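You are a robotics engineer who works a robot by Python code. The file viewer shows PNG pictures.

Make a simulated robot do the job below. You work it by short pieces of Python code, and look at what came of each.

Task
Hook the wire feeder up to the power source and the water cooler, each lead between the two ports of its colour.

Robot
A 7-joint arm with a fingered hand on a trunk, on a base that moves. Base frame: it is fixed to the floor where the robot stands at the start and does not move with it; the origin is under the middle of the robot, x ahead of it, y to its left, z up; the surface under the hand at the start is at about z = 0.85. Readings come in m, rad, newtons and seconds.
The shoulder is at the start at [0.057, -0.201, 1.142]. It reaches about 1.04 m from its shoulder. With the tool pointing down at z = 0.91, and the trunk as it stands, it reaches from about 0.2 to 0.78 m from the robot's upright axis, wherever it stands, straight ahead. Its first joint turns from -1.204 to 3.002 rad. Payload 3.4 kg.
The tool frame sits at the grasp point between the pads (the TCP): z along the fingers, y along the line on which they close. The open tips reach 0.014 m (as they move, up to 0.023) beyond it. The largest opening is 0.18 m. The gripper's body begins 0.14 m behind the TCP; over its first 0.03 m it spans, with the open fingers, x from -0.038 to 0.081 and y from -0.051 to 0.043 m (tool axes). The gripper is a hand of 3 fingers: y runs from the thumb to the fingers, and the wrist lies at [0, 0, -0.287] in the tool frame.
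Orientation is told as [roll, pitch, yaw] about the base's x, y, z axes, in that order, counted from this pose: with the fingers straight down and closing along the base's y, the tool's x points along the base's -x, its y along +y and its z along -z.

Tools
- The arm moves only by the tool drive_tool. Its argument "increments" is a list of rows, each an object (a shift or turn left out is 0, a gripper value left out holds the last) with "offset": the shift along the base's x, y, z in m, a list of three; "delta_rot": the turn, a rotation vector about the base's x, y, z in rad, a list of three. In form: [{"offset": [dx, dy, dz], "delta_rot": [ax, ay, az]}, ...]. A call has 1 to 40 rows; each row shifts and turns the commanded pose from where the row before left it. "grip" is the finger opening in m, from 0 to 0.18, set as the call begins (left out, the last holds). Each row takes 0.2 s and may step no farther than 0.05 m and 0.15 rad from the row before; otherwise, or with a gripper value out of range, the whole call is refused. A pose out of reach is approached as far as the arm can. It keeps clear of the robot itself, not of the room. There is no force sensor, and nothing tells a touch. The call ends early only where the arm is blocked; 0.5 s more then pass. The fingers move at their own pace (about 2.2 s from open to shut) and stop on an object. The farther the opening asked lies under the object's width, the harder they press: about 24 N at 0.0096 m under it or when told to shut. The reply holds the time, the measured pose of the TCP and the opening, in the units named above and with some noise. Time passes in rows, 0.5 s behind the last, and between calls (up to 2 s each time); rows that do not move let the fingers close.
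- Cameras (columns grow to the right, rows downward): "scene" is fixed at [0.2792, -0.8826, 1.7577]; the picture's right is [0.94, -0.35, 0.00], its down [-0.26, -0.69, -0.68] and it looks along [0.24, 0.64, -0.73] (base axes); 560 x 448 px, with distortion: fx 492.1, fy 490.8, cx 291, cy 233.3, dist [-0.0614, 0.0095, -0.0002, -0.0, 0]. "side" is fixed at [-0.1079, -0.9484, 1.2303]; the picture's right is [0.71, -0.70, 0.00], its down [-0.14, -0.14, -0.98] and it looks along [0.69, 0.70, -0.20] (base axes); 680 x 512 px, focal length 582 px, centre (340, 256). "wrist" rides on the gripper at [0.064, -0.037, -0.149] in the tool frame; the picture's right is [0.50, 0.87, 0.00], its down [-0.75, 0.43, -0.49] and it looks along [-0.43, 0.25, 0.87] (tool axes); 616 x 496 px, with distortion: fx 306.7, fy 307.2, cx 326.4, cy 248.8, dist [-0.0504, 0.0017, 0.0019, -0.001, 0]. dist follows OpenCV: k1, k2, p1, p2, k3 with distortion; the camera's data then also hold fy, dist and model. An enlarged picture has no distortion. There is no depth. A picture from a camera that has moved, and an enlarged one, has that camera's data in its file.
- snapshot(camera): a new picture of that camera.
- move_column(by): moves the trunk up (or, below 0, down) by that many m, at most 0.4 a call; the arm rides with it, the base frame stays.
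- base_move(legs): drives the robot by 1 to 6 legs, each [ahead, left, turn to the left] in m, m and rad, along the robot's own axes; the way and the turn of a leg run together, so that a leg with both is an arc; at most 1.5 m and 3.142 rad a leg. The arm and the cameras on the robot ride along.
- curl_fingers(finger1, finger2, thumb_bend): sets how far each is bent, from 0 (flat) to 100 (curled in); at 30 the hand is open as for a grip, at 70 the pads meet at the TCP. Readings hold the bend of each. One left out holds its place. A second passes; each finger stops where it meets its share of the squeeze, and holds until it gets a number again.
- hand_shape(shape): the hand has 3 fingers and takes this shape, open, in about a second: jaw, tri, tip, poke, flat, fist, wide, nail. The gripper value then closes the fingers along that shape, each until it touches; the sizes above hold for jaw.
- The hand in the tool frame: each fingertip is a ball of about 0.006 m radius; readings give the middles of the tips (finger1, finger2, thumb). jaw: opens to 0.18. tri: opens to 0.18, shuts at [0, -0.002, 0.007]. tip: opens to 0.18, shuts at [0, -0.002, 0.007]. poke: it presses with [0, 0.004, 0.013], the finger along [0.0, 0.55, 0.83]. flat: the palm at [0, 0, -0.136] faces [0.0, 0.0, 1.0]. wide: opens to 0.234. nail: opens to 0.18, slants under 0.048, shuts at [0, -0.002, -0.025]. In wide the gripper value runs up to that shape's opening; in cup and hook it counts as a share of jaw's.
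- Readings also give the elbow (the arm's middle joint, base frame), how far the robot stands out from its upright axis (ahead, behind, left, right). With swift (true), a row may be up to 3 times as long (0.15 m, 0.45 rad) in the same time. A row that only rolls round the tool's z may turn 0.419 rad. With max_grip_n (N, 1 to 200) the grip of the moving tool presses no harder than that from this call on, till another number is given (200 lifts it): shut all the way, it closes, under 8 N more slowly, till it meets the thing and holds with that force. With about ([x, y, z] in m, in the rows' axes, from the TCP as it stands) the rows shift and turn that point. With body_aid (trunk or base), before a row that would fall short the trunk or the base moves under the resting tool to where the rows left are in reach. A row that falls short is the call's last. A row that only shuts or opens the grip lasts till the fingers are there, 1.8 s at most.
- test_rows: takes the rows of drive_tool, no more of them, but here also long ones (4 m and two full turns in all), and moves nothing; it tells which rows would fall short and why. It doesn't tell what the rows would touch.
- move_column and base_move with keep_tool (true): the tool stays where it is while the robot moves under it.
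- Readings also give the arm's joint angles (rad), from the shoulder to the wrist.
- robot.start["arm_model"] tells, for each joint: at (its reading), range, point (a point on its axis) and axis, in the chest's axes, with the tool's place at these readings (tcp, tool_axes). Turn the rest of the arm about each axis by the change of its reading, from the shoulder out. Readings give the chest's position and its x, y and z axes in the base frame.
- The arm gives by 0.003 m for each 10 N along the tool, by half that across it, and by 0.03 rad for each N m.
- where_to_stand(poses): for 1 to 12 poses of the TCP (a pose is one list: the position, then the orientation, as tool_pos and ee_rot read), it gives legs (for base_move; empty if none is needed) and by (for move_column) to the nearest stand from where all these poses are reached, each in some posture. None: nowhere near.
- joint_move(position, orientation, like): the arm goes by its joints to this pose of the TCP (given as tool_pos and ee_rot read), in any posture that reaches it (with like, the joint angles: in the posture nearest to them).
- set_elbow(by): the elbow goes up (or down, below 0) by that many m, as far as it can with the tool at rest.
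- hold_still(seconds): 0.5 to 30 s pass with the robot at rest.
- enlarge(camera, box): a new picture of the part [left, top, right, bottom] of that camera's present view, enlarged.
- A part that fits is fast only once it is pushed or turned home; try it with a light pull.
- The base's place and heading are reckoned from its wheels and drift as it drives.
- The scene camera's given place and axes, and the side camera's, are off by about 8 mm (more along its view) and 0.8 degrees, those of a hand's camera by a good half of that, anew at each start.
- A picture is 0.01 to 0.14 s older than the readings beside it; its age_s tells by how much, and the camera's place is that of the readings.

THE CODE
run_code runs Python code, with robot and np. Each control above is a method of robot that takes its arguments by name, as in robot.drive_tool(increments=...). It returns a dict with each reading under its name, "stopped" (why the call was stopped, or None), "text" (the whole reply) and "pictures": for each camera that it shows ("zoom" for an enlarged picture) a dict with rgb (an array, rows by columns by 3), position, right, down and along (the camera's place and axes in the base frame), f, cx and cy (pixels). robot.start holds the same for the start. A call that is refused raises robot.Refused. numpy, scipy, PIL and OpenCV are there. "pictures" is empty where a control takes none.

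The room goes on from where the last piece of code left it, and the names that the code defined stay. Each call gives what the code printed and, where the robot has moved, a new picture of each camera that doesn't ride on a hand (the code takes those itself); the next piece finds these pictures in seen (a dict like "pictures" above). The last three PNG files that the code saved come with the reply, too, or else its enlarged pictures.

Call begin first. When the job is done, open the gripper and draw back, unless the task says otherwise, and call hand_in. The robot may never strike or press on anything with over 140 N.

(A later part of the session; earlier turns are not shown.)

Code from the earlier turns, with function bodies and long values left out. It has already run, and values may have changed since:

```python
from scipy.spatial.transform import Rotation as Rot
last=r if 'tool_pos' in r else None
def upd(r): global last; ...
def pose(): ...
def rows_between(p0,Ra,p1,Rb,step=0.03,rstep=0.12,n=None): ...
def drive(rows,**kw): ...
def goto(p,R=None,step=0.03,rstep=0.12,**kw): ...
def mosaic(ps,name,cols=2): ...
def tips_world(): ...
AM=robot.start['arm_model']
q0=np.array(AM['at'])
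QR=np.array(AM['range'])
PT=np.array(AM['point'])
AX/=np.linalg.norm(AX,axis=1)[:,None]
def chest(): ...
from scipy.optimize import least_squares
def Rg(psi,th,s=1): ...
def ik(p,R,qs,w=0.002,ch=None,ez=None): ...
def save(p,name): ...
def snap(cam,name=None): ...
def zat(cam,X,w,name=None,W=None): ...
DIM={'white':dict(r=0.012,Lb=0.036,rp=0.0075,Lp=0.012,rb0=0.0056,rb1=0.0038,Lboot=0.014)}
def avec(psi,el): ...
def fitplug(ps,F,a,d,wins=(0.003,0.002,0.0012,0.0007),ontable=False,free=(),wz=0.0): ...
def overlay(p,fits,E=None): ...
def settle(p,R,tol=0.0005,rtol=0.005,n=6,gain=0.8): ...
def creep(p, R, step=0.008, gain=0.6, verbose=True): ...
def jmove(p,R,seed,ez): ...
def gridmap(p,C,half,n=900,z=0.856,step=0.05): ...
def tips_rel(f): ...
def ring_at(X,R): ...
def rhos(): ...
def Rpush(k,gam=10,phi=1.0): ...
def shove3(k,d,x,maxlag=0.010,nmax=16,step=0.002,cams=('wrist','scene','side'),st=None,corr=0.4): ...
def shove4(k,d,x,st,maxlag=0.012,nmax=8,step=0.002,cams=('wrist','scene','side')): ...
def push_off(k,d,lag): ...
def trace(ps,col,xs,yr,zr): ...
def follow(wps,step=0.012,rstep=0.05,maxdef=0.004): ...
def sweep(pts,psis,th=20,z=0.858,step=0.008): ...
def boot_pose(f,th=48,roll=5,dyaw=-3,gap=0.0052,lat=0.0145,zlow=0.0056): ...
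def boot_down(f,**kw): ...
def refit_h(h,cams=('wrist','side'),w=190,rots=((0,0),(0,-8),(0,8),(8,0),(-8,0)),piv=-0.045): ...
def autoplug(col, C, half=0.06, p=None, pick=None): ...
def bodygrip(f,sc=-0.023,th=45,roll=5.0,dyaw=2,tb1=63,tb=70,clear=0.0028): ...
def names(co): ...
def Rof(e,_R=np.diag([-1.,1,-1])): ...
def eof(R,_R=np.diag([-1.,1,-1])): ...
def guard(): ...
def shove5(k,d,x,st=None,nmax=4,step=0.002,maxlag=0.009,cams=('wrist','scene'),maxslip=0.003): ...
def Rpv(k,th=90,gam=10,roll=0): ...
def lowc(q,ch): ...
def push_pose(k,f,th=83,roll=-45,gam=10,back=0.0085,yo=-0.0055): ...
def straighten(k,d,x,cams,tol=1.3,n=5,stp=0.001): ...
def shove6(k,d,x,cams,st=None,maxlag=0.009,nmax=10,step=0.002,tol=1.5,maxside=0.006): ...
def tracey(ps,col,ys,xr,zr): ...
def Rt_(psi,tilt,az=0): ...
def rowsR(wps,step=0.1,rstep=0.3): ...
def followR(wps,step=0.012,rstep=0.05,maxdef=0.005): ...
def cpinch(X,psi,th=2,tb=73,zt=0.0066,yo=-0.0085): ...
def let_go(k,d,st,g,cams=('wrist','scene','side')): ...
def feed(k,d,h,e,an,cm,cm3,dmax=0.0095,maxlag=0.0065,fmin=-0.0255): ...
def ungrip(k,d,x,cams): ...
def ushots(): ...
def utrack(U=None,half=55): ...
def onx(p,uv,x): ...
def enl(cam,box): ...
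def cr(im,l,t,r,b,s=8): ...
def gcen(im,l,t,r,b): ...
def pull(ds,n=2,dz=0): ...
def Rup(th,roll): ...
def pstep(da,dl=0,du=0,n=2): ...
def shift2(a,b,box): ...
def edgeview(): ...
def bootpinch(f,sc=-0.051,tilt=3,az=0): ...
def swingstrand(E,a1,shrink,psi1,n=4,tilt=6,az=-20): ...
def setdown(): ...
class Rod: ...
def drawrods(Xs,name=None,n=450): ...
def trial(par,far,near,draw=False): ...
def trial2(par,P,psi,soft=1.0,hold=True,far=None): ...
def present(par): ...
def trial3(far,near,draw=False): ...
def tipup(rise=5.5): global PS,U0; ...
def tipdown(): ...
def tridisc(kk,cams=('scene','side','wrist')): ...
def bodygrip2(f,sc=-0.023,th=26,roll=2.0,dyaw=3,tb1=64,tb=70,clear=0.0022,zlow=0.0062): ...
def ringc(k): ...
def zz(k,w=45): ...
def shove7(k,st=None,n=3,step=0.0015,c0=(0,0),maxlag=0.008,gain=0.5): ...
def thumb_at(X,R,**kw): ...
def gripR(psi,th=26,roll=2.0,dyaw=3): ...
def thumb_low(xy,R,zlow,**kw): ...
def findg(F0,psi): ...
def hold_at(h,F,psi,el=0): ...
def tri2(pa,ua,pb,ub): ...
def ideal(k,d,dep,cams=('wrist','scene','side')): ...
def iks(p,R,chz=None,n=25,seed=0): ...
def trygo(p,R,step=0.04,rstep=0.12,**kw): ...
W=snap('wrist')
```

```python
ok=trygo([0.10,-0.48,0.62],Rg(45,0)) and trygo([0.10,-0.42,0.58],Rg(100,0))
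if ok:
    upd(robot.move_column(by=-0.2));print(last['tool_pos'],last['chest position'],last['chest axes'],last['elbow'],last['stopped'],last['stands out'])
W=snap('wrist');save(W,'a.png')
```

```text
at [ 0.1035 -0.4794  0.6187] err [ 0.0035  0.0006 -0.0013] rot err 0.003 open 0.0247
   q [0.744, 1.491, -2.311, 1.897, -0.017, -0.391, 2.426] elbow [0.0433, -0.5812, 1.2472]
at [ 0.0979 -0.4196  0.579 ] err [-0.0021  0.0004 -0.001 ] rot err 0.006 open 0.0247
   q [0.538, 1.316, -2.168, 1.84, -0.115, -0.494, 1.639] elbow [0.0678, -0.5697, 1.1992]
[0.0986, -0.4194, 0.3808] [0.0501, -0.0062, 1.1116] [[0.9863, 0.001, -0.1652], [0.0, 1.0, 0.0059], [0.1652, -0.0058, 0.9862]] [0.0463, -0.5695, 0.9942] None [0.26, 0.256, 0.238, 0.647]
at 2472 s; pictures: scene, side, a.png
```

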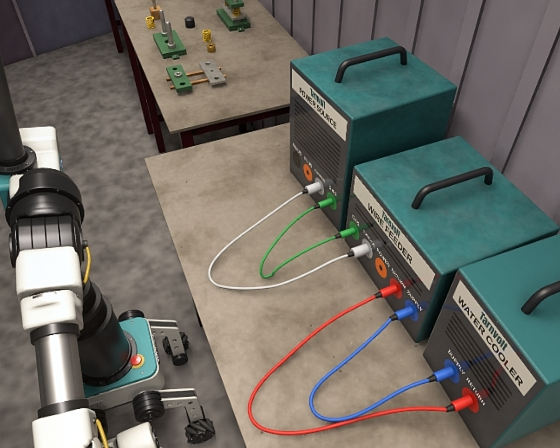

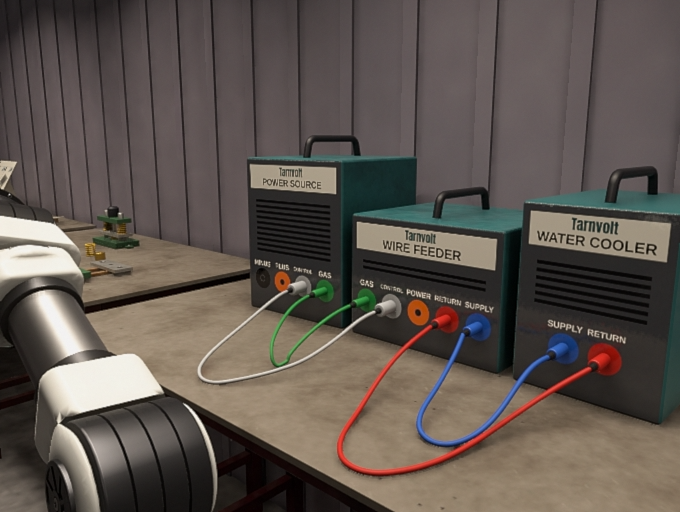

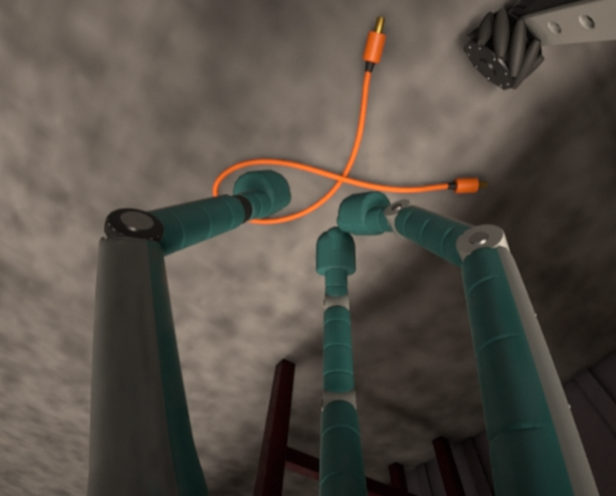

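```python
for by in (-0.09,-0.07):
    upd(robot.move_column(by=by));print(last['tool_pos'],last['chest position'],last['chest axes'][0],last['elbow'],last['stopped'],last['stands out'],last['trunk travel left (down, up)'],last['joint angles'])
    if last['stopped']: break
pc,Rc=pose()
for tgt in ([0.085,-0.315,0.10],[0.085,-0.315,0.012]):
    print(robot.test_rows(increments=rows_between(pc,Rc,np.array(tgt),Rg(118,0),0.04,0.12))['text'])
W=snap('wrist');save(W,'a.png')
```

```text
[0.0982, -0.4188, 0.2906] [0.0969, -0.0056, 1.0189] [0.9479, 0.0018, -0.3185] [0.0297, -0.5635, 0.9053] None [0.362, 0.256, 0.238, 0.646] [-0.126, 0.416] [-0.496, 1.274, -0.819, 1.881, -0.171, -0.522, 1.34]
[0.0998, -0.4195, 0.2211] [0.1391, -0.0048, 0.9477] [0.8899, 0.0024, -0.4562] [-0.0249, -0.529, 0.8345] None [0.487, 0.256, 0.238, 0.617] [-0.056, 0.486] [-0.716, 1.042, -0.368, 1.904, -0.066, -0.524, 0.96]
every row is in reach
fingertips at the last pose, as now bent (base frame): [[0.084, -0.308, 0.092], [0.088, -0.319, 0.091], [0.051, -0.332, 0.092]]
every row is in reach
fingertips at the last pose, as now bent (base frame): [[0.084, -0.308, 0.003], [0.088, -0.319, 0.002], [0.051, -0.332, 0.003]]
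at 2475 s; pictures: scene, side, a.png
```

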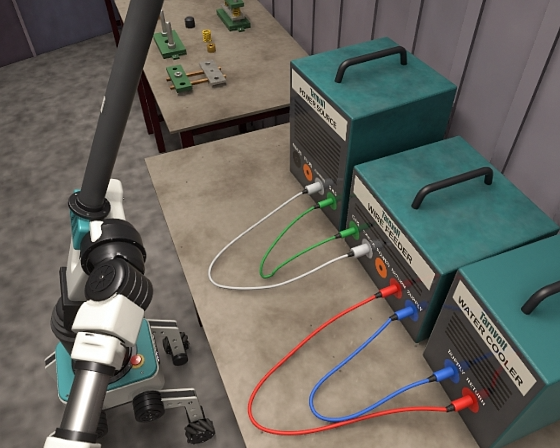

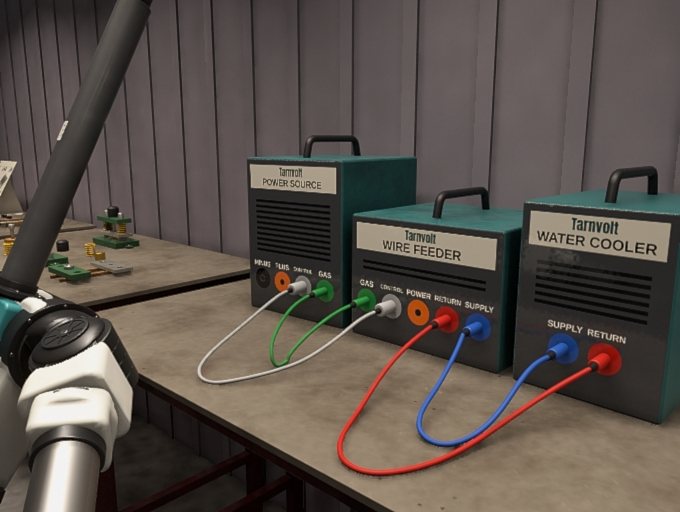

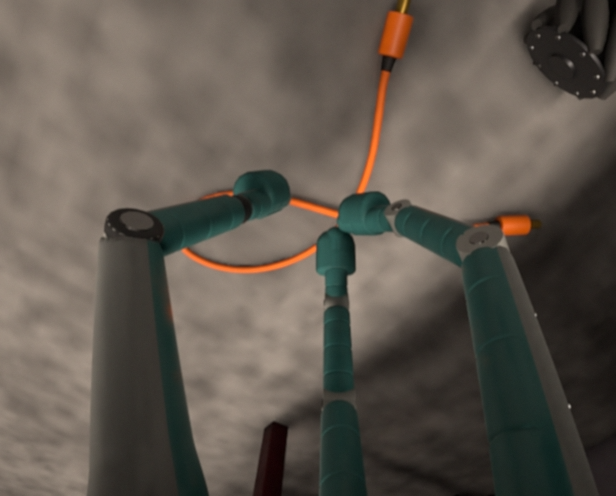

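```python
trygo([0.10,-0.36,0.12],Rg(118,0),step=0.03);print(last['chest position'],last['stands out'])
W1=snap('wrist');z1=zat('wrist',[0.072,-0.29,0.013],200)
trygo([0.12,-0.29,0.10],Rg(118,0),step=0.03);print(last['chest position'],last['stands out'])
W2=snap('wrist');z2=zat('wrist',[0.072,-0.29,0.013],200)
best=None
for of in ((0,0),(0.006,0),(-0.006,0),(0,0.006),(0,-0.006)):
    try: f_=fitplug([z1,z2],np.array([0.064+of[0],-0.269+of[1],0.013]),avec(np.radians(118),0),DIM['orange'],wins=(0.006,0.004,0.0025,0.0012,0.0007))
    except Exception as ex: print(ex);continue
    if best is None or sum(f_['n'])>sum(best['n']): best=f_
f=best;print(f['F'],f['psi'],f['el'],f['n'],f['med'])
mosaic([overlay(z1,[f],f['E'][0]),overlay(z2,[f],f['E'][1]),W1,W2],'a.png')
```

```text
at [ 0.0969 -0.3602  0.1182] err [-0.0031 -0.0002 -0.0018] rot err 0.004 open 0.0247
   q [-0.33, 0.833, -0.695, 1.616, -0.127, -0.543, 0.653] elbow [-0.0256, -0.4684, 0.7288]
[0.1381, -0.004, 0.9466] [0.485, 0.256, 0.238, 0.561]
at [ 0.1223 -0.2888  0.1017] err [0.0023 0.0012 0.0017] rot err 0.005 open 0.0247
   q [-0.211, 0.712, -0.784, 1.606, -0.136, -0.677, 0.62] elbow [-0.0213, -0.4356, 0.6899]
[0.137, -0.0042, 0.9482] [0.482, 0.256, 0.238, 0.525]
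[ 0.0638 -0.2757  0.0052] 118.10713373340853 0.048194116593615034 [257, 190] 0.2968350803740087
at 2478 s; pictures: scene, side, a.png
```

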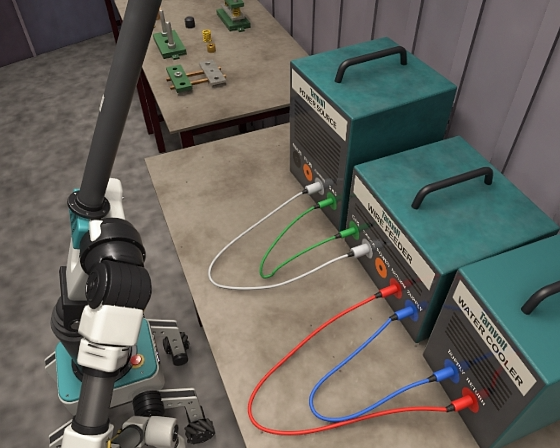

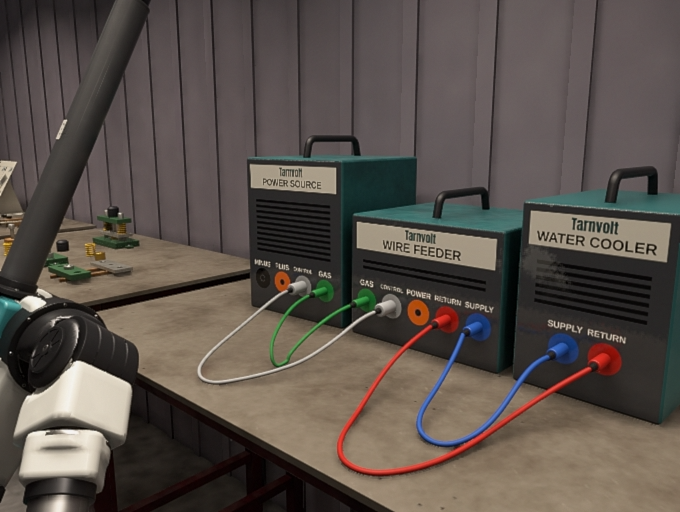

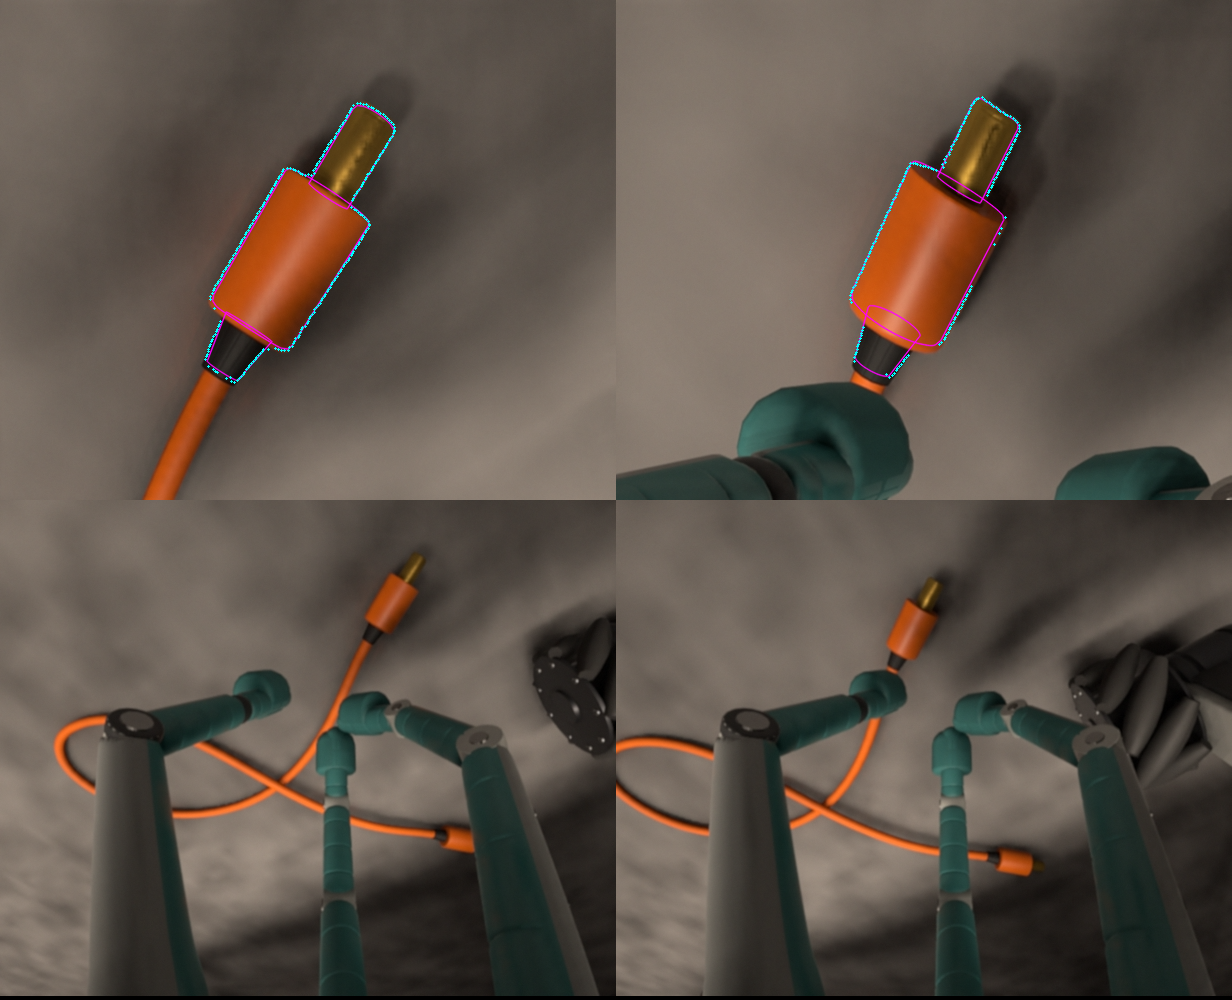

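```python
upd(robot.curl_fingers(finger1=70,finger2=70,thumb_bend=60))
def fit1(col,F0,psi,w=200,offs=((0,0,0),(0.005,0,0),(-0.005,0,0),(0,0.005,0),(0,-0.005,0)),el=0):
    a_=avec(np.radians(psi),np.radians(el));pz=zat('wrist',np.array(F0)-0.018*a_,w);best=None
    for of in offs:
        try: f_=fitplug([pz],np.array(F0)+of,a_,DIM[col],wins=(0.005,0.003,0.002,0.0012,0.0007))
        except Exception as ex: continue
        if best is None or sum(f_['n'])>sum(best['n']): best=f_
        if best['n'][0]>230 and best['med']<0.08: break
    print('F',best['F'].round(4),'psi %.1f el %.1f'%(best['psi'],best['el']),best['n'],'%.2f'%best['med'],'tips',tips_rel(best))
    return best,overlay(pz,[best],best['E'][0])
Re=Rg(120,0);a_=avec(np.radians(118),0);Cc=np.array([0.064,-0.274,0.0])-0.056*a_
trygo(Cc+[0,0,0.05]-Re@np.array([0,-0.0095,0.0075]),Re,step=0.02)
f,o=fit1('orange',[0.064,-0.274,0.011],118)
trygo(Cc+[0,0,0.034]-Re@np.array([0,-0.0095,0.0075]),Re,step=0.01)
f,o2=fit1('orange',f['F'],118);print(tips_world().round(4).tolist(),last['chest position'])
mosaic([o,o2],'a.png')
```

```text
at [ 0.0967 -0.3205  0.0553] err [-0.0018 -0.0018 -0.0022] rot err 0.008 open 0.0182
   q [-0.188, 0.649, -0.764, 1.367, -0.183, -0.487, 0.599] elbow [-0.021, -0.4164, 0.675]
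F [ 0.0636 -0.276   0.0168] psi 118.5 el 2.4 [234] 0.11 tips [[-49.6, -11.7, -815.6], [-61.0, -11.3, -815.8], [-55.9, 21.3, -815.7]]
at [ 0.1007 -0.3198  0.0421] err [ 0.0022 -0.0011  0.0006] rot err 0.009 open 0.0182
   q [-0.145, 0.625, -0.789, 1.311, -0.155, -0.483, 0.578] elbow [-0.014, -0.407, 0.6629]
F [ 0.064  -0.2751  0.0156] psi 118.5 el 3.5 [244] 0.12 tips [[-51.5, -14.8, -828.8], [-62.9, -14.3, -829.1], [-57.7, 18.3, -828.5]]
[[0.1016, -0.3133, 0.0349], [0.1066, -0.3236, 0.0346], [0.0755, -0.3346, 0.0352]] [0.1369, -0.0043, 0.9482]
at 2481 s; pictures: scene, side, a.png
```

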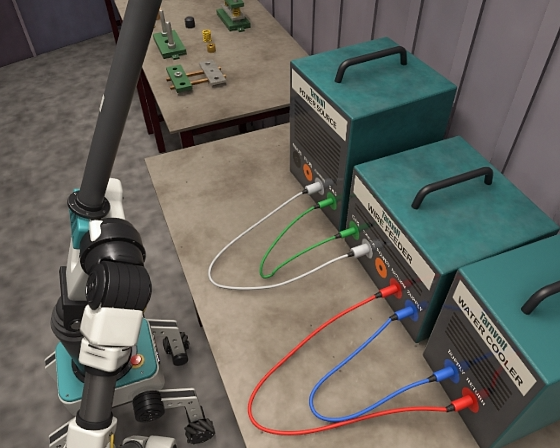

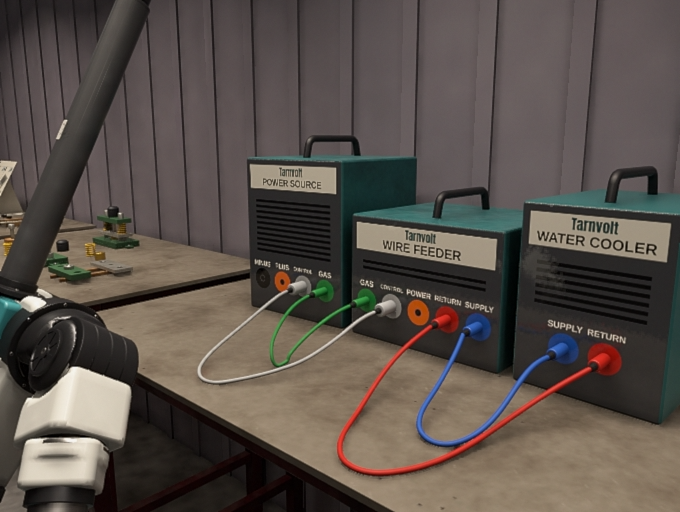

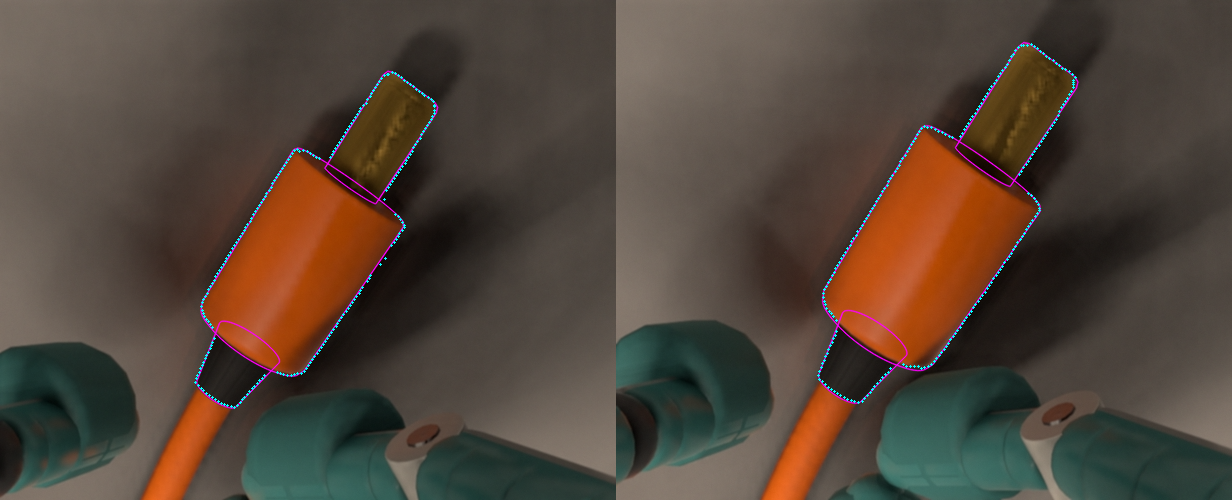

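```python
a_=avec(np.radians(118.5),0);l_=np.array([-a_[1],a_[0],0]);Cc=f['F']-0.0555*a_;Cc[2]=0.0088
pe=Cc-Re@np.array([0,-0.0098,0.0075])
creep(pe,Re,step=0.007,verbose=True);settle(pe,Re,tol=0.0008,n=2,gain=0.6)
f,o=fit1('orange',f['F'],118.5);print(tips_world().round(4).tolist(),last['fingertips'])
upd(robot.curl_fingers(thumb_bend=73));print(last['fingertips'],last['bend'])
drive([{'offset':[0,0,0.001]}]);upd(robot.curl_fingers(thumb_bend=73));print(last['fingertips'],last['bend'])
i1=zat('wrist',tips_world().mean(0)+0.015*a_,220)
drive([{'offset':[0,0,0.005]}]*6);print(last['fingertips'],last['bend'])
mosaic([o,i1,zat('wrist',tips_world().mean(0)+0.015*a_,220)],'a.png')
```

```text
0 err mm [ 0.6 -2.3  0.3] rot [-0.006 -0.005 -0.005]
1 err mm [ 0.4 -0.5  0.6] rot [ 0.007 -0.     0.003]
2 err mm [ 1.5 -0.3 -0.8] rot [-0.004  0.002 -0.004]
3 err mm [-0.2  2.5 -0.1] rot [ 0.001 -0.003  0.001]
settled 1 err mm [ 0.4 -0.9 -0.6] rot [-0.001 -0.002  0.001]
F [ 0.0628 -0.2754  0.0156] psi 118.8 el 2.8 [219] 0.08 tips [[-49.4, -14.5, -854.0], [-60.8, -14.1, -854.3], [-55.5, 18.5, -853.8]]
[[0.0994, -0.3116, 0.0097], [0.1044, -0.3218, 0.0094], [0.0733, -0.3329, 0.0098]] [[0.0052, 0.004, 0.0072], [-0.0062, 0.0033, 0.0075], [-0.0003, -0.0292, 0.0071]]
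[[0.0068, 0.0067, 0.0082], [-0.006, 0.0083, 0.0084], [-0.0003, -0.0088, 0.007]] [69.0, 68.0, 69.0]
[[0.0056, 0.008, 0.0068], [-0.0059, 0.0095, 0.0077], [0.0, -0.0073, 0.0064]] [69.0, 68.0, 69.0]
[[0.0056, 0.008, 0.0068], [-0.0059, 0.0095, 0.0077], [0.0, -0.0073, 0.0064]] [69.0, 68.0, 69.0]
at 2490 s; pictures: scene, side, a.png
```

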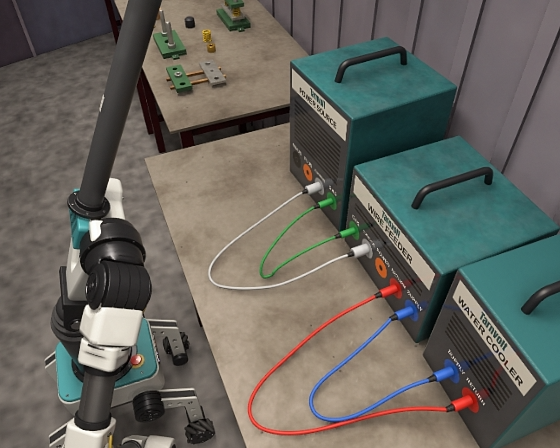

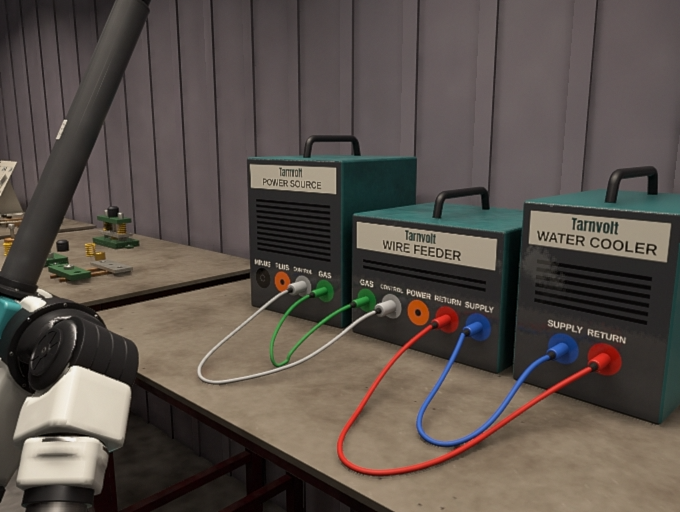

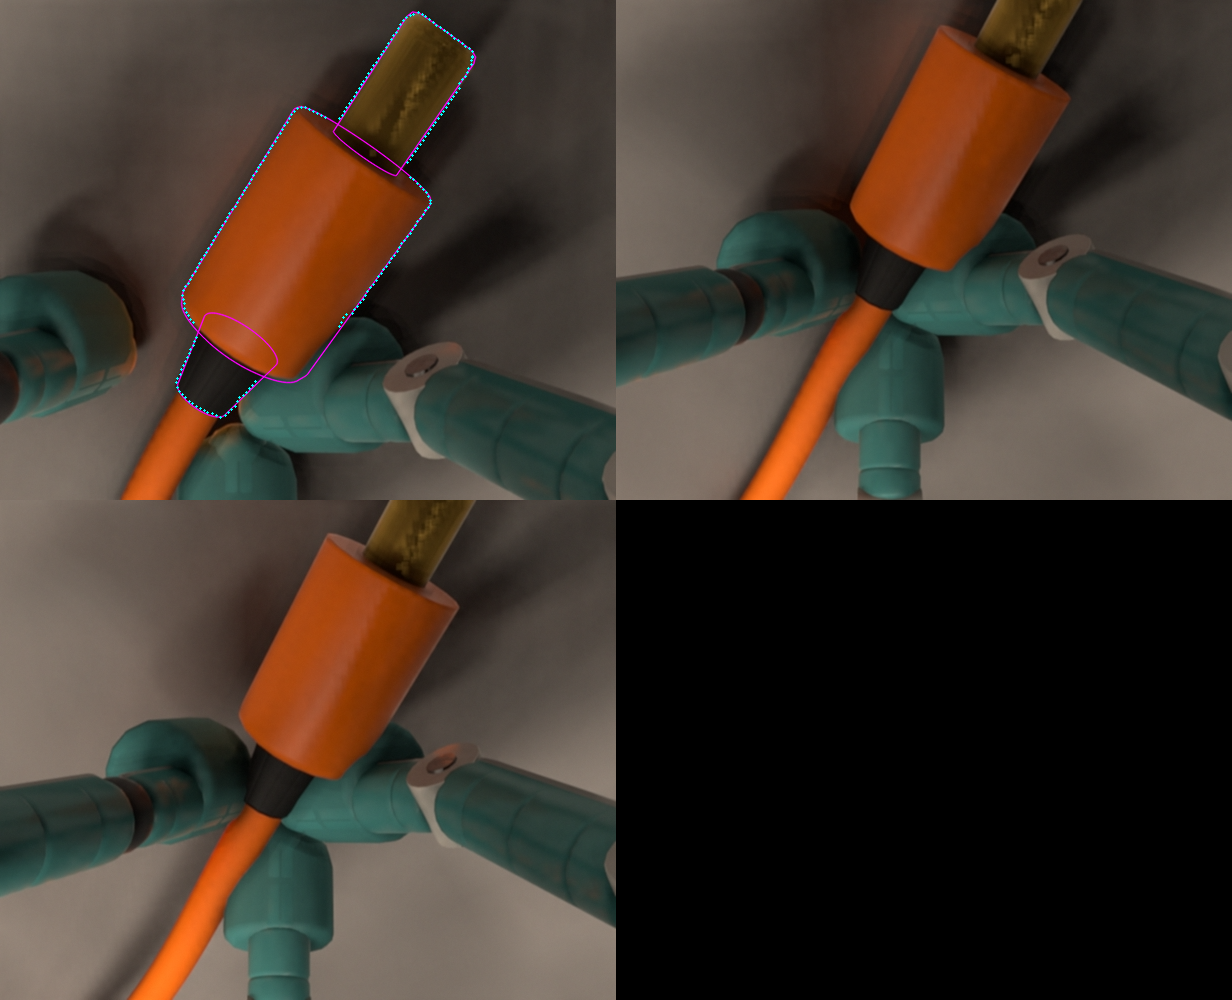

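```python
def held(w=260):
    return zat('wrist',tips_world().mean(0),w)
ok=trygo([0.11,-0.40,0.15],Rg(105,15),step=0.015,rstep=0.06);print(last['fingertips'],last['bend']);i0=snap('wrist')
ok=ok and trygo([0.12,-0.48,0.33],Rg(60,35),step=0.016,rstep=0.07);print(last['fingertips'],last['bend'],last['chest position'])
mosaic([i0,snap('wrist'),held()],'a.png')
```

```text
at [ 0.1116 -0.4019  0.1493] err [ 0.0016 -0.0019 -0.0007] rot err 0.004 open 0.0015
   q [-0.166, 1.145, -0.923, 1.642, 0.464, -0.211, 0.607] elbow [0.0598, -0.539, 0.7815]
[[0.0056, 0.008, 0.0068], [-0.0059, 0.0106, 0.0082], [0.0, -0.0073, 0.0064]] [69.0, 68.0, 69.0]
at [ 0.1196 -0.4782  0.3295] err [-0.0004  0.0018 -0.0005] rot err 0.005 open 0.0009
   q [-0.719, 1.609, -0.806, 1.758, 1.028, 0.794, 0.916] elbow [0.1535, -0.5858, 0.913]
[[0.0056, 0.008, 0.0068], [-0.0054, 0.0098, 0.0087], [0.0, -0.0073, 0.0064]] [69.0, 68.0, 69.0] [0.137, -0.006, 0.9487]
at 2498 s; pictures: scene, side, a.png
```

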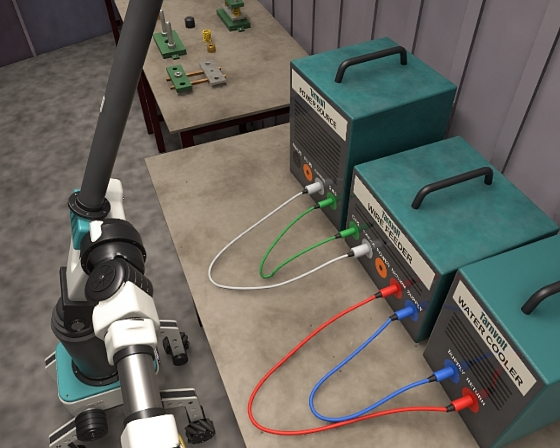

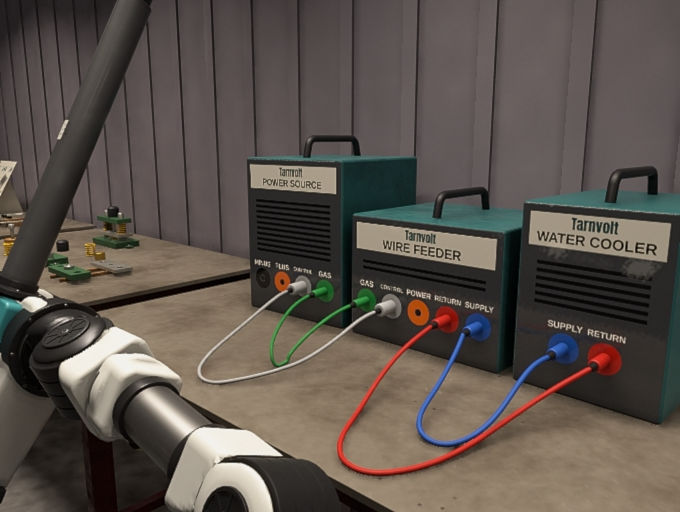

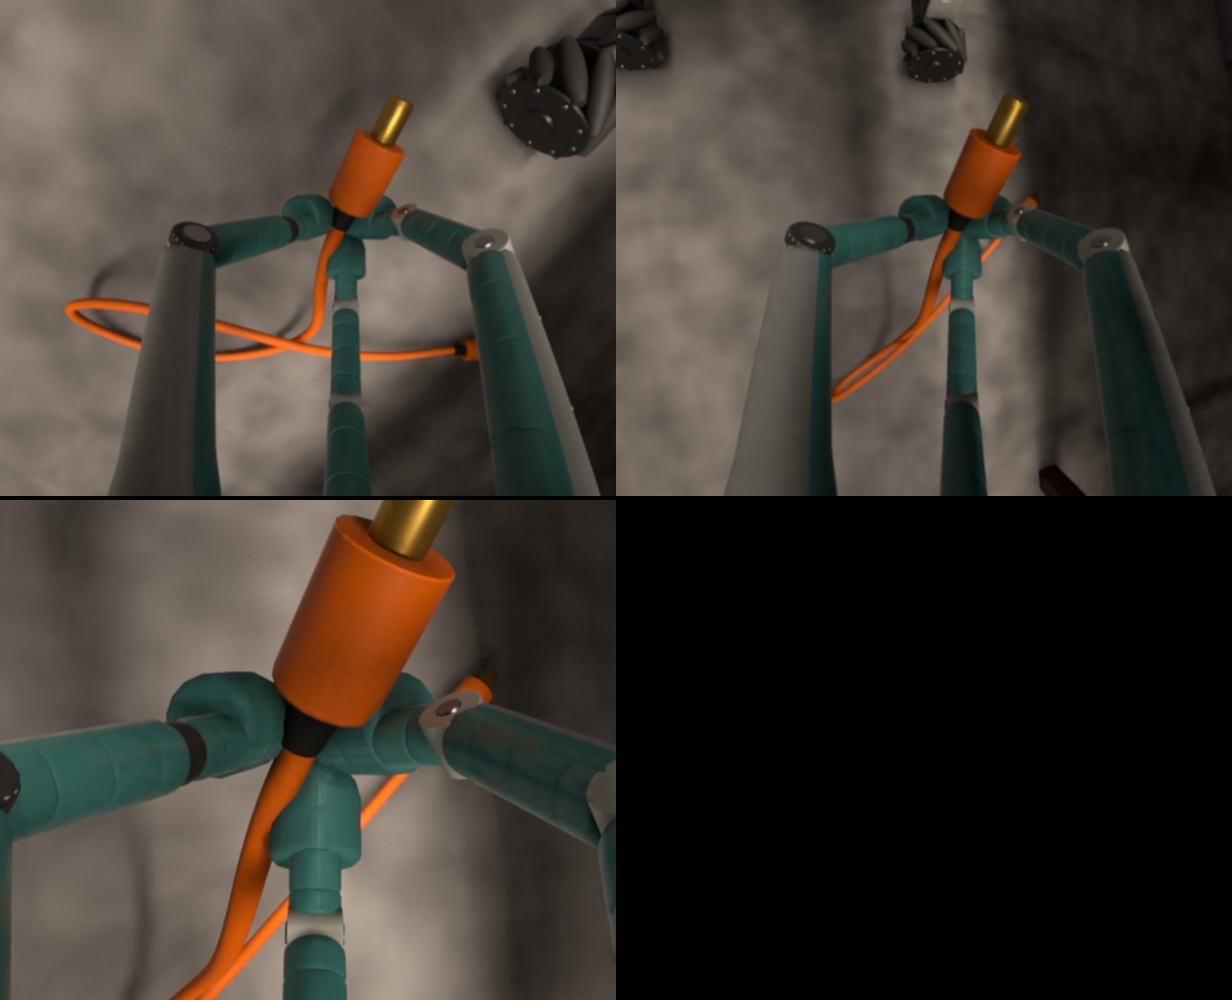

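```python
ims=[]
for by in (0.12,0.12,0.12):
    upd(robot.move_column(by=by));print(last['tool_pos'],last['chest position'],last['elbow'],last['stopped'],last['joint angles'],last['fingertips'])
    ims.append(snap('wrist'))
    if last['stopped']: break
mosaic(ims,'a.png')
```

```text
[0.1194, -0.4785, 0.4497] [0.0695, -0.0063, 1.0705] [0.0983, -0.5868, 1.0529] None [-0.649, 1.634, -0.965, 1.778, 0.972, 0.677, 1.035] [[0.0056, 0.008, 0.0068], [-0.0054, 0.0098, 0.0087], [0.0, -0.0073, 0.0064]]
[0.12, -0.4784, 0.5698] [0.0245, -0.0082, 1.1882] [0.0509, -0.5868, 1.1753] None [-0.529, 1.639, -1.126, 1.78, 0.874, 0.593, 1.169] [[0.0056, 0.008, 0.0068], [-0.0054, 0.0098, 0.0087], [0.0, -0.0073, 0.0064]]
[0.1198, -0.4788, 0.6905] [0.004, -0.0092, 1.3094] [0.0278, -0.5845, 1.2935] None [-0.483, 1.621, -1.183, 1.761, 0.815, 0.562, 1.236] [[0.0056, 0.008, 0.0068], [-0.0061, 0.0111, 0.0089], [0.0, -0.0073, 0.0064]]
at 2504 s; pictures: scene, side, a.png
```

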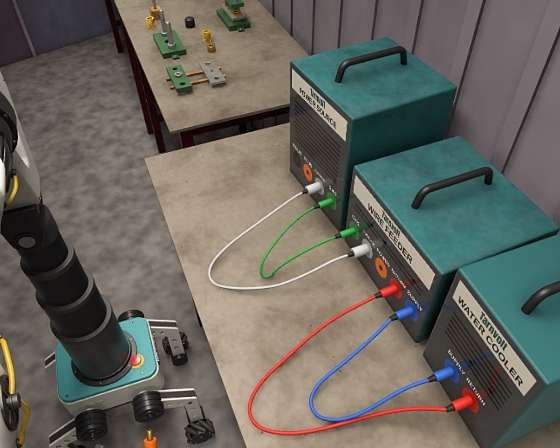

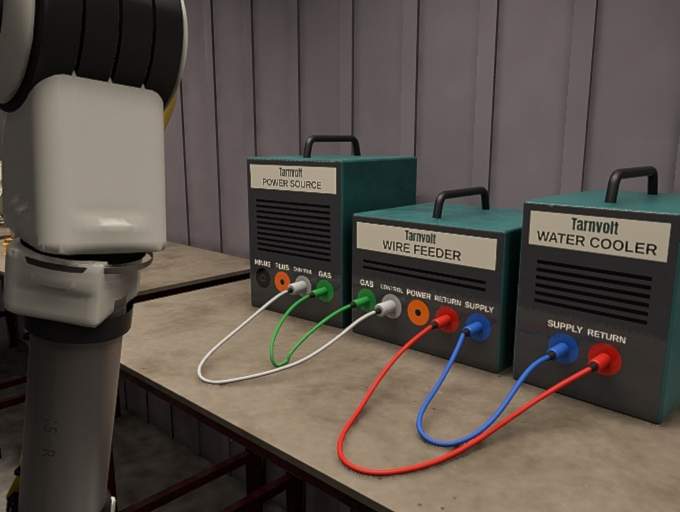

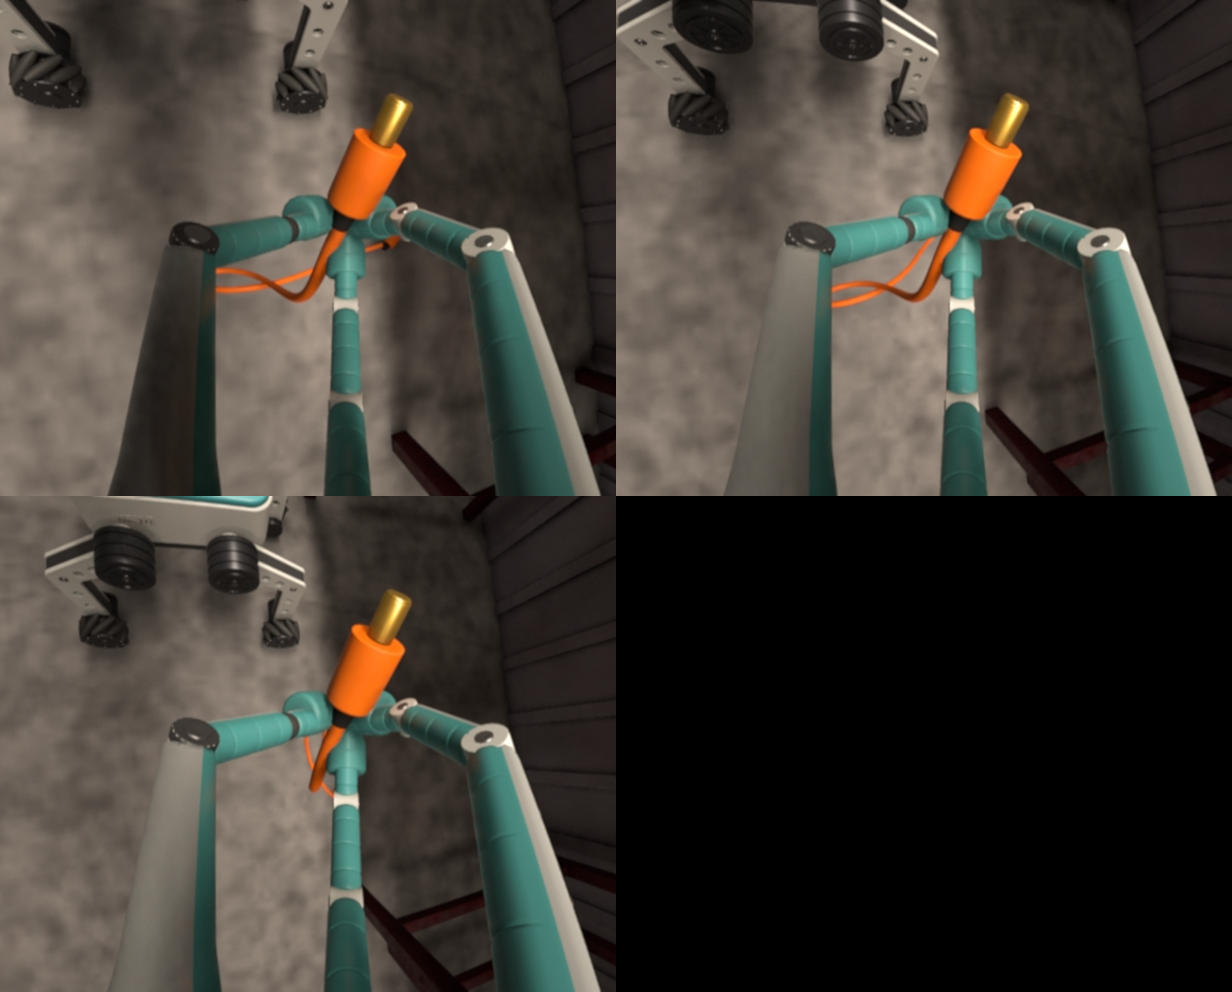

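```python
upd(robot.move_column(by=0.11));print(last['tool_pos'],last['chest position'],last['stopped'],last['joint angles'])
WP=[([0.16,-0.58,1.0],Rg(25,55)),([0.19,-0.66,1.3],Rg(5,70)),([0.2,-0.66,1.65],Rg(-10,80)),([0.22,-0.60,1.95],Rg(-15,90)),([0.5,-0.25,1.95],Rg(5,90)),([0.6,0.15,1.9],Rg(30,90)),([0.5,0.18,1.6],Rg(30,75)),([0.38,0.0,1.3],Rg(35,45)),([0.40,-0.28,1.05],Rg(15,25)),([0.48,-0.34,0.88],Rg(0,5))]
def simpath(WP,q=None,n=6):
    q=np.array(last['joint angles']) if q is None else q;pc,Rc=pose()
    for p_,R_ in WP:
        w_=Rot.from_matrix(R_@Rc.T).as_rotvec();em=0
        for t_ in np.linspace(0,1,n+1)[1:]:
            q,e_,pts=ik(pc+(np.array(p_)-pc)*t_,Rot.from_rotvec(w_*t_).as_matrix()@Rc,q);em=max(em,e_)
        print(p_,q.round(2),'err %.4f'%em,'elbow',pts[3].round(2));pc,Rc=np.array(p_),R_
simpath(WP)
def wprows(WP):
    pc,Rc=pose();rows=[]
    for p_,R_ in WP:
        rows.append({'offset':(np.array(p_)-pc).tolist(),'delta_rot':Rot.from_matrix(R_@Rc.T).as_rotvec().tolist()});pc,Rc=np.array(p_),R_
    return rows
print(robot.test_rows(increments=wprows(WP))['text'])
```

```text
[0.1195, -0.4789, 0.799] [0.0004, -0.0095, 1.4187] None [-0.443, 1.618, -1.223, 1.752, 0.778, 0.555, 1.276]
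[0.16, -0.58, 1.0] [-0.42  1.91 -1.53  1.89  1.22  1.31  1.41] err 0.0000 elbow [ 0.06 -0.58  1.5 ]
[0.19, -0.66, 1.3] [-0.33  2.39 -1.83  2.1   1.35  1.78  1.8 ] err 0.0000 elbow [ 0.09 -0.49  1.67]
[0.2, -0.66, 1.65] [-0.14  2.55 -1.95  1.47  1.59  1.99  2.67] err 0.1365 elbow [ 0.05 -0.45  1.72]
[0.22, -0.6, 1.95] [-0.18  2.55 -2.15  0.91  2.23  1.99  2.98] err 0.2134 elbow [ 0.05 -0.45  1.72]
[0.5, -0.25, 1.95] [ 0.29  2.55  0.56  1.77  1.8  -0.65  2.48] err 0.2470 elbow [-0.05 -0.41  1.74]
[0.6, 0.15, 1.9] [-0.67  2.55  1.48  1.83  0.97 -0.65  2.91] err 0.0934 elbow [ 0.22 -0.4   1.68]
[0.5, 0.18, 1.6] [-0.99  2.55  1.66  2.3   0.95 -1.07  2.98] err 0.0792 elbow [ 0.3 -0.4  1.6]
[0.38, 0.0, 1.3] [-1.13  2.42  1.57  2.49  1.48 -1.24  2.81] err 0.0942 elbow [ 0.3  -0.44  1.55]
[0.4, -0.28, 1.05] [-0.61  2.03 -0.16  2.49  0.51 -0.6   2.98] err 0.1067 elbow [ 0.14 -0.56  1.53]
[0.48, -0.34, 0.88] [-1.13  2.55  0.06  1.99  1.19 -0.27  2.98] err 0.0254 elbow [ 0.32 -0.42  1.52]
would fall short: row 3, 4, 5, 6, 7, 8, 9, 10 (row 3: joint 2, 6 at its end (1 is at the shoulder); short by 0.234 m and 0.209 rad; another posture of the arm reaches the last pose; with body_aid the robot looks for a place from which the rows are in reach)
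fingertips at the last pose, as now bent (base frame): [[0.487, -0.346, 0.875], [0.475, -0.349, 0.872], [0.481, -0.332, 0.874]]
at 2510 s; pictures: scene, side
```

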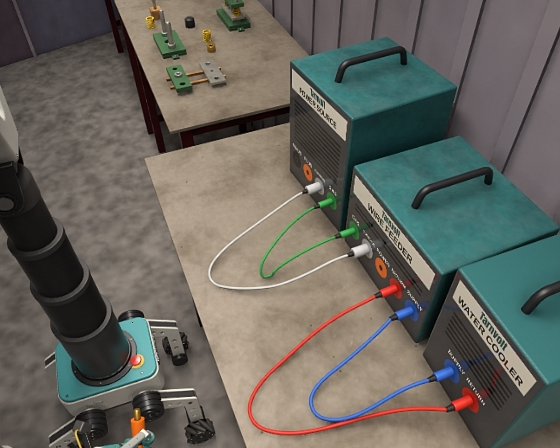

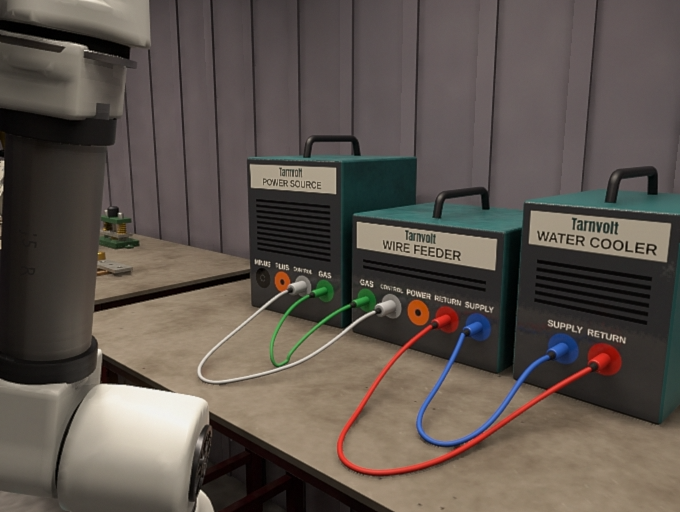

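```python
from scipy.sparse import lil_matrix
def rodr(ax,an):
    K_=np.array([[0,-ax[2],ax[1]],[ax[2],0,-ax[0]],[-ax[1],ax[0],0]]);return np.eye(3)+np.sin(an)*K_+(1-np.cos(an))*K_@K_
AXn=[np.array(v)/np.linalg.norm(v) for v in AX];TCP0=np.array(AM['tcp']);TAX0=np.array(AM['tool_axes']).T
def fkq(q,cp,cR):
    R_=np.eye(3);t_=np.zeros(3);pts=[]
    for i in range(7):
        pts.append(R_@PT[i]+t_);Ri=rodr(AXn[i],q[i]-q0[i]);t_=t_+R_@(PT[i]-Ri@PT[i]);R_=R_@Ri
    return cp+cR@(R_@TCP0+t_),cR@R_@TAX0,np.array(pts)@cR.T+cp
cpH,cRH=chest();pos_=lambda v:max(v,0.0)
SPEC=[dict(z=z_,rise=True,up=up_) for z_,up_ in ((0.95,45),(1.1,52),(1.25,60),(1.4,65),(1.55,70),(1.7,72),(1.85,75),(1.96,78))]
SPEC+=[dict(p=p_,up=up_) for p_,up_ in (((0.38,-0.42,1.97),78),((0.50,-0.12,1.96),78),((0.58,0.16,1.90),72),((0.50,0.19,1.72),65),((0.42,0.14,1.54),55),((0.38,0.0,1.36),42),((0.37,-0.16,1.18),30),((0.40,-0.29,1.03),18))]
SPEC+=[dict(p=(0.48,-0.34,0.90),R=Rg(0,5))]
def wres(q,s):
    p_,R_,pts=fkq(q,cpH,cRH);o=[]
    o+=list(3*np.maximum(0,q-(QR[:,1]-0.28)))+list(3*np.maximum(0,(QR[:,0]+0.28)-q))
    if 'p' in s: o+=list(10*(p_-s['p']))
    else: o+=[10*(p_[2]-s['z']),10*pos_(p_[0]-0.21),10*pos_(p_[1]+0.47)]
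    if 'R' in s: o+=list(3*Rot.from_matrix(R_@s['R'].T).as_rotvec())
    else: o+=[4*pos_(np.sin(np.radians(s['up']))-R_[2,0]),2*R_[2,1],3*pos_(R_[2,2]-0.25)]
    for X_ in (pts[3],(pts[3]+pts[5])/2,(pts[3]+pts[1])/2):
        o.append(10*pos_(0.2-np.hypot(*(X_-p_)[:2]))*min(1,pos_((p_[2]+0.1-X_[2])/0.1)))
    for X_ in (p_,pts[5],pts[3]):
        o+=[10*pos_(0.24-np.linalg.norm(X_-[0.279,-0.883,1.758])),10*pos_(0.28-np.linalg.norm(X_-[-0.108,-0.948,1.23])),10*pos_(0.24-np.hypot(X_[0],X_[1]))]
    o.append(10*pos_(1.05-pts[3][2]))
    return np.array(o)
qs_=np.array(last['joint angles']);N_=len(SPEC);m_=len(wres(qs_,SPEC[0]))
def allres(x):
    Q_=x.reshape(N_,7);o=[]
    for i in range(N_): o+=list(wres(Q_[i],SPEC[i]))+list(0.35*(Q_[i]-(qs_ if i==0 else Q_[i-1])))
    return np.array(o)
S_=lil_matrix((N_*(m_+7),N_*7))
for i in range(N_):
    S_[i*(m_+7):(i+1)*(m_+7),i*7:(i+1)*7]=1
    if i: S_[i*(m_+7)+m_:(i+1)*(m_+7),(i-1)*7:i*7]=1
sols=[]
for qa_,qb_ in (([1.6,1.6,-0.3,1.9,0.9,-0.5,1.5],[2.3,1.0,-0.6,1.3,0.9,-0.8,2.0]),([0.8,2.0,0.3,2.0,0.3,-0.6,1.0],[2.2,0.7,-0.3,1.2,0.3,-0.9,1.7]),([1.5,1.9,-1.5,2.0,1.5,0.8,1.5],[2.6,0.8,-1.0,1.3,1.5,-0.5,1.5])):
    key_t=[-1,4,9,N_-1];key_q=np.array([qs_,qa_,qb_,[0.5,1.1,-0.7,2.1,0.9,-1.2,2.3]])
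    x0_=np.array([[np.interp(i,key_t,key_q[:,j]) for j in range(7)] for i in range(N_)]).ravel()
    s_=least_squares(allres,x0_,jac_sparsity=S_,max_nfev=60);sols.append(s_);print(round(s_.cost,3))
s_=min(sols,key=lambda s:s.cost);QP=s_.x.reshape(N_,7)
for q_ in QP:
    p_,R_,pts=fkq(q_,cpH,cRH);print(q_.round(2),p_.round(2),'xup %.0f'%np.degrees(np.arcsin(R_[2,0])),'zdir',R_[:,2].round(2),'elbow',pts[3].round(2))
```

```text
0.599
0.575
0.573
[ 0.03  1.92 -1.61  2.    1.13  0.74  1.46] [ 0.21 -0.55  0.95] xup 44 zdir [ 0.61  0.34 -0.71] elbow [ 0.01 -0.58  1.52]
[ 0.55  2.24 -1.79  2.02  1.57  0.51  1.73] [ 0.21 -0.76  1.1 ] xup 51 zdir [ 0.74 -0.24 -0.63] elbow [-0.1  -0.53  1.59]
[ 0.91  2.31 -1.55  1.74  1.71 -0.04  1.81] [ 0.22 -0.94  1.25] xup 58 zdir [ 0.66 -0.53 -0.53] elbow [-0.17 -0.52  1.56]
[ 1.3   2.29 -1.29  1.59  1.66 -0.5   1.67] [ 0.21 -0.98  1.4 ] xup 65 zdir [ 0.69 -0.59 -0.42] elbow [-0.2  -0.52  1.49]
[ 1.67  2.29 -0.98  1.65  1.63 -0.93  1.51] [ 0.17 -0.92  1.55] xup 75 zdir [ 0.8  -0.54 -0.26] elbow [-0.22 -0.52  1.41]
[ 2.1   2.1  -0.71  1.93  1.93 -1.3   1.57] [ 0.21 -0.66  1.7 ] xup 89 zdir [ 1.   -0.03  0.02] elbow [-0.15 -0.55  1.35]
[ 2.37  1.69 -0.66  1.75  1.96 -1.42  1.71] [ 0.21 -0.57  1.85] xup 75 zdir [0.92 0.3  0.25] elbow [-0.02 -0.59  1.42]
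[ 2.57  1.34 -0.71  1.54  1.96 -1.49  1.83] [ 0.22 -0.47  1.96] xup 75 zdir [0.8  0.54 0.26] elbow [ 0.05 -0.58  1.52]
[ 2.33  1.16 -0.72  1.42  1.9  -1.35  1.7 ] [ 0.38 -0.42  1.97] xup 80 zdir [0.77 0.61 0.18] elbow [ 0.12 -0.55  1.55]
[ 2.13  0.71 -0.71  1.37  1.96 -1.16  1.67] [ 0.5  -0.12  1.96] xup 87 zdir [0.46 0.89 0.05] elbow [ 0.26 -0.44  1.6 ]
[ 1.94  0.25 -0.74  1.26  1.86 -0.87  1.51] [0.58 0.16 1.9 ] xup 84 zdir [0.22 0.97 0.1 ] elbow [ 0.36 -0.28  1.58]
[ 1.64  0.28 -0.66  1.57  2.   -1.05  1.39] [0.5  0.19 1.72] xup 85 zdir [-0.08  0.99 -0.09] elbow [ 0.39 -0.3   1.47]
[ 1.31  0.41 -0.58  1.89  2.12 -1.25  1.24] [0.42 0.14 1.54] xup 75 zdir [-0.3   0.92 -0.25] elbow [ 0.37 -0.34  1.35]
[ 0.97  0.72 -0.44  2.15  2.18 -1.5   1.06] [0.38 0.   1.36] xup 61 zdir [-0.31  0.82 -0.49] elbow [ 0.28 -0.45  1.27]
[ 0.6   1.02 -0.35  2.25  1.96 -1.68  0.78] [ 0.37 -0.16  1.18] xup 39 zdir [-0.21  0.59 -0.78] elbow [ 0.16 -0.53  1.26]
[ 0.23  1.15 -0.34  2.25  1.4  -1.53  1.08] [ 0.41 -0.29  1.03] xup 17 zdir [ 0.02  0.3  -0.95] elbow [ 0.08 -0.55  1.26]
[ 0.23  0.79 -0.46  1.94  0.79 -1.65  2.14] [ 0.48 -0.35  0.9 ] xup 5 zdir [ 0.08  0.02 -1.  ] elbow [ 0.11 -0.47  1.15]
at 2510 s; pictures: none, as the robot has not moved
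```

```python
def qrows(qa,qb,step=0.02,rstep=0.07):
    pa,Ra,_=fkq(qa,cpH,cRH);pb,Rb,_=fkq(qb,cpH,cRH)
    n=int(np.ceil(max(np.linalg.norm(pb-pa)/step,np.linalg.norm(Rot.from_matrix(Rb@Ra.T).as_rotvec())/rstep,2)))
    pc,Rc=pose();dp=pc-pa;dw=Rot.from_matrix(Rc@Ra.T).as_rotvec();rows=[]
    for t_ in np.linspace(0,1,n+1)[1:]:
        p_,R_,_=fkq(qa+(qb-qa)*t_,cpH,cRH);p_=p_+dp*(1-t_);R_=Rot.from_rotvec(dw*(1-t_)).as_matrix()@R_
        rows.append({'offset':(p_-pc).tolist(),'delta_rot':Rot.from_matrix(R_@Rc.T).as_rotvec().tolist()});pc,Rc=p_,R_
    return rows
def qstep(i,**kw):
    qa=qs_ if i==0 else QP[i-1];rows=qrows(qa,QP[i],**kw)
    t_=robot.test_rows(increments=rows)
    if 'every row' not in t_['text']: print('NOT OK',i,t_['text']);return False
    r=upd(robot.drive_tool(increments=rows))
    print(i,last['tool_pos'],'q',np.round(last['joint angles'],2),'dq',(np.array(last['joint angles'])-QP[i]).round(2),'elbow',last['elbow'],last['bend'],r['stopped'])
    return not r['stopped']
ims=[]
for i in range(2):
    if not qstep(i): break
    ims.append(snap('wrist'))
mosaic(ims,'a.png')
```

```text
0 [0.2124, -0.544, 0.9513] q [-0.33  1.95 -1.36  2.02  1.27  0.86  1.37] dq [-0.36  0.03  0.25  0.03  0.15  0.12 -0.09] elbow [0.0626, -0.5715, 1.5229] [69.0, 68.0, 69.0] None
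1 [0.2121, -0.7637, 1.0992] q [-0.19  2.19 -1.53  2.02  1.78  1.01  1.79] dq [-0.74 -0.05  0.26  0.    0.21  0.5   0.06] elbow [0.0595, -0.5334, 1.6157] [69.0, 68.0, 69.0] None
at 2519 s; pictures: scene, side, a.png
```

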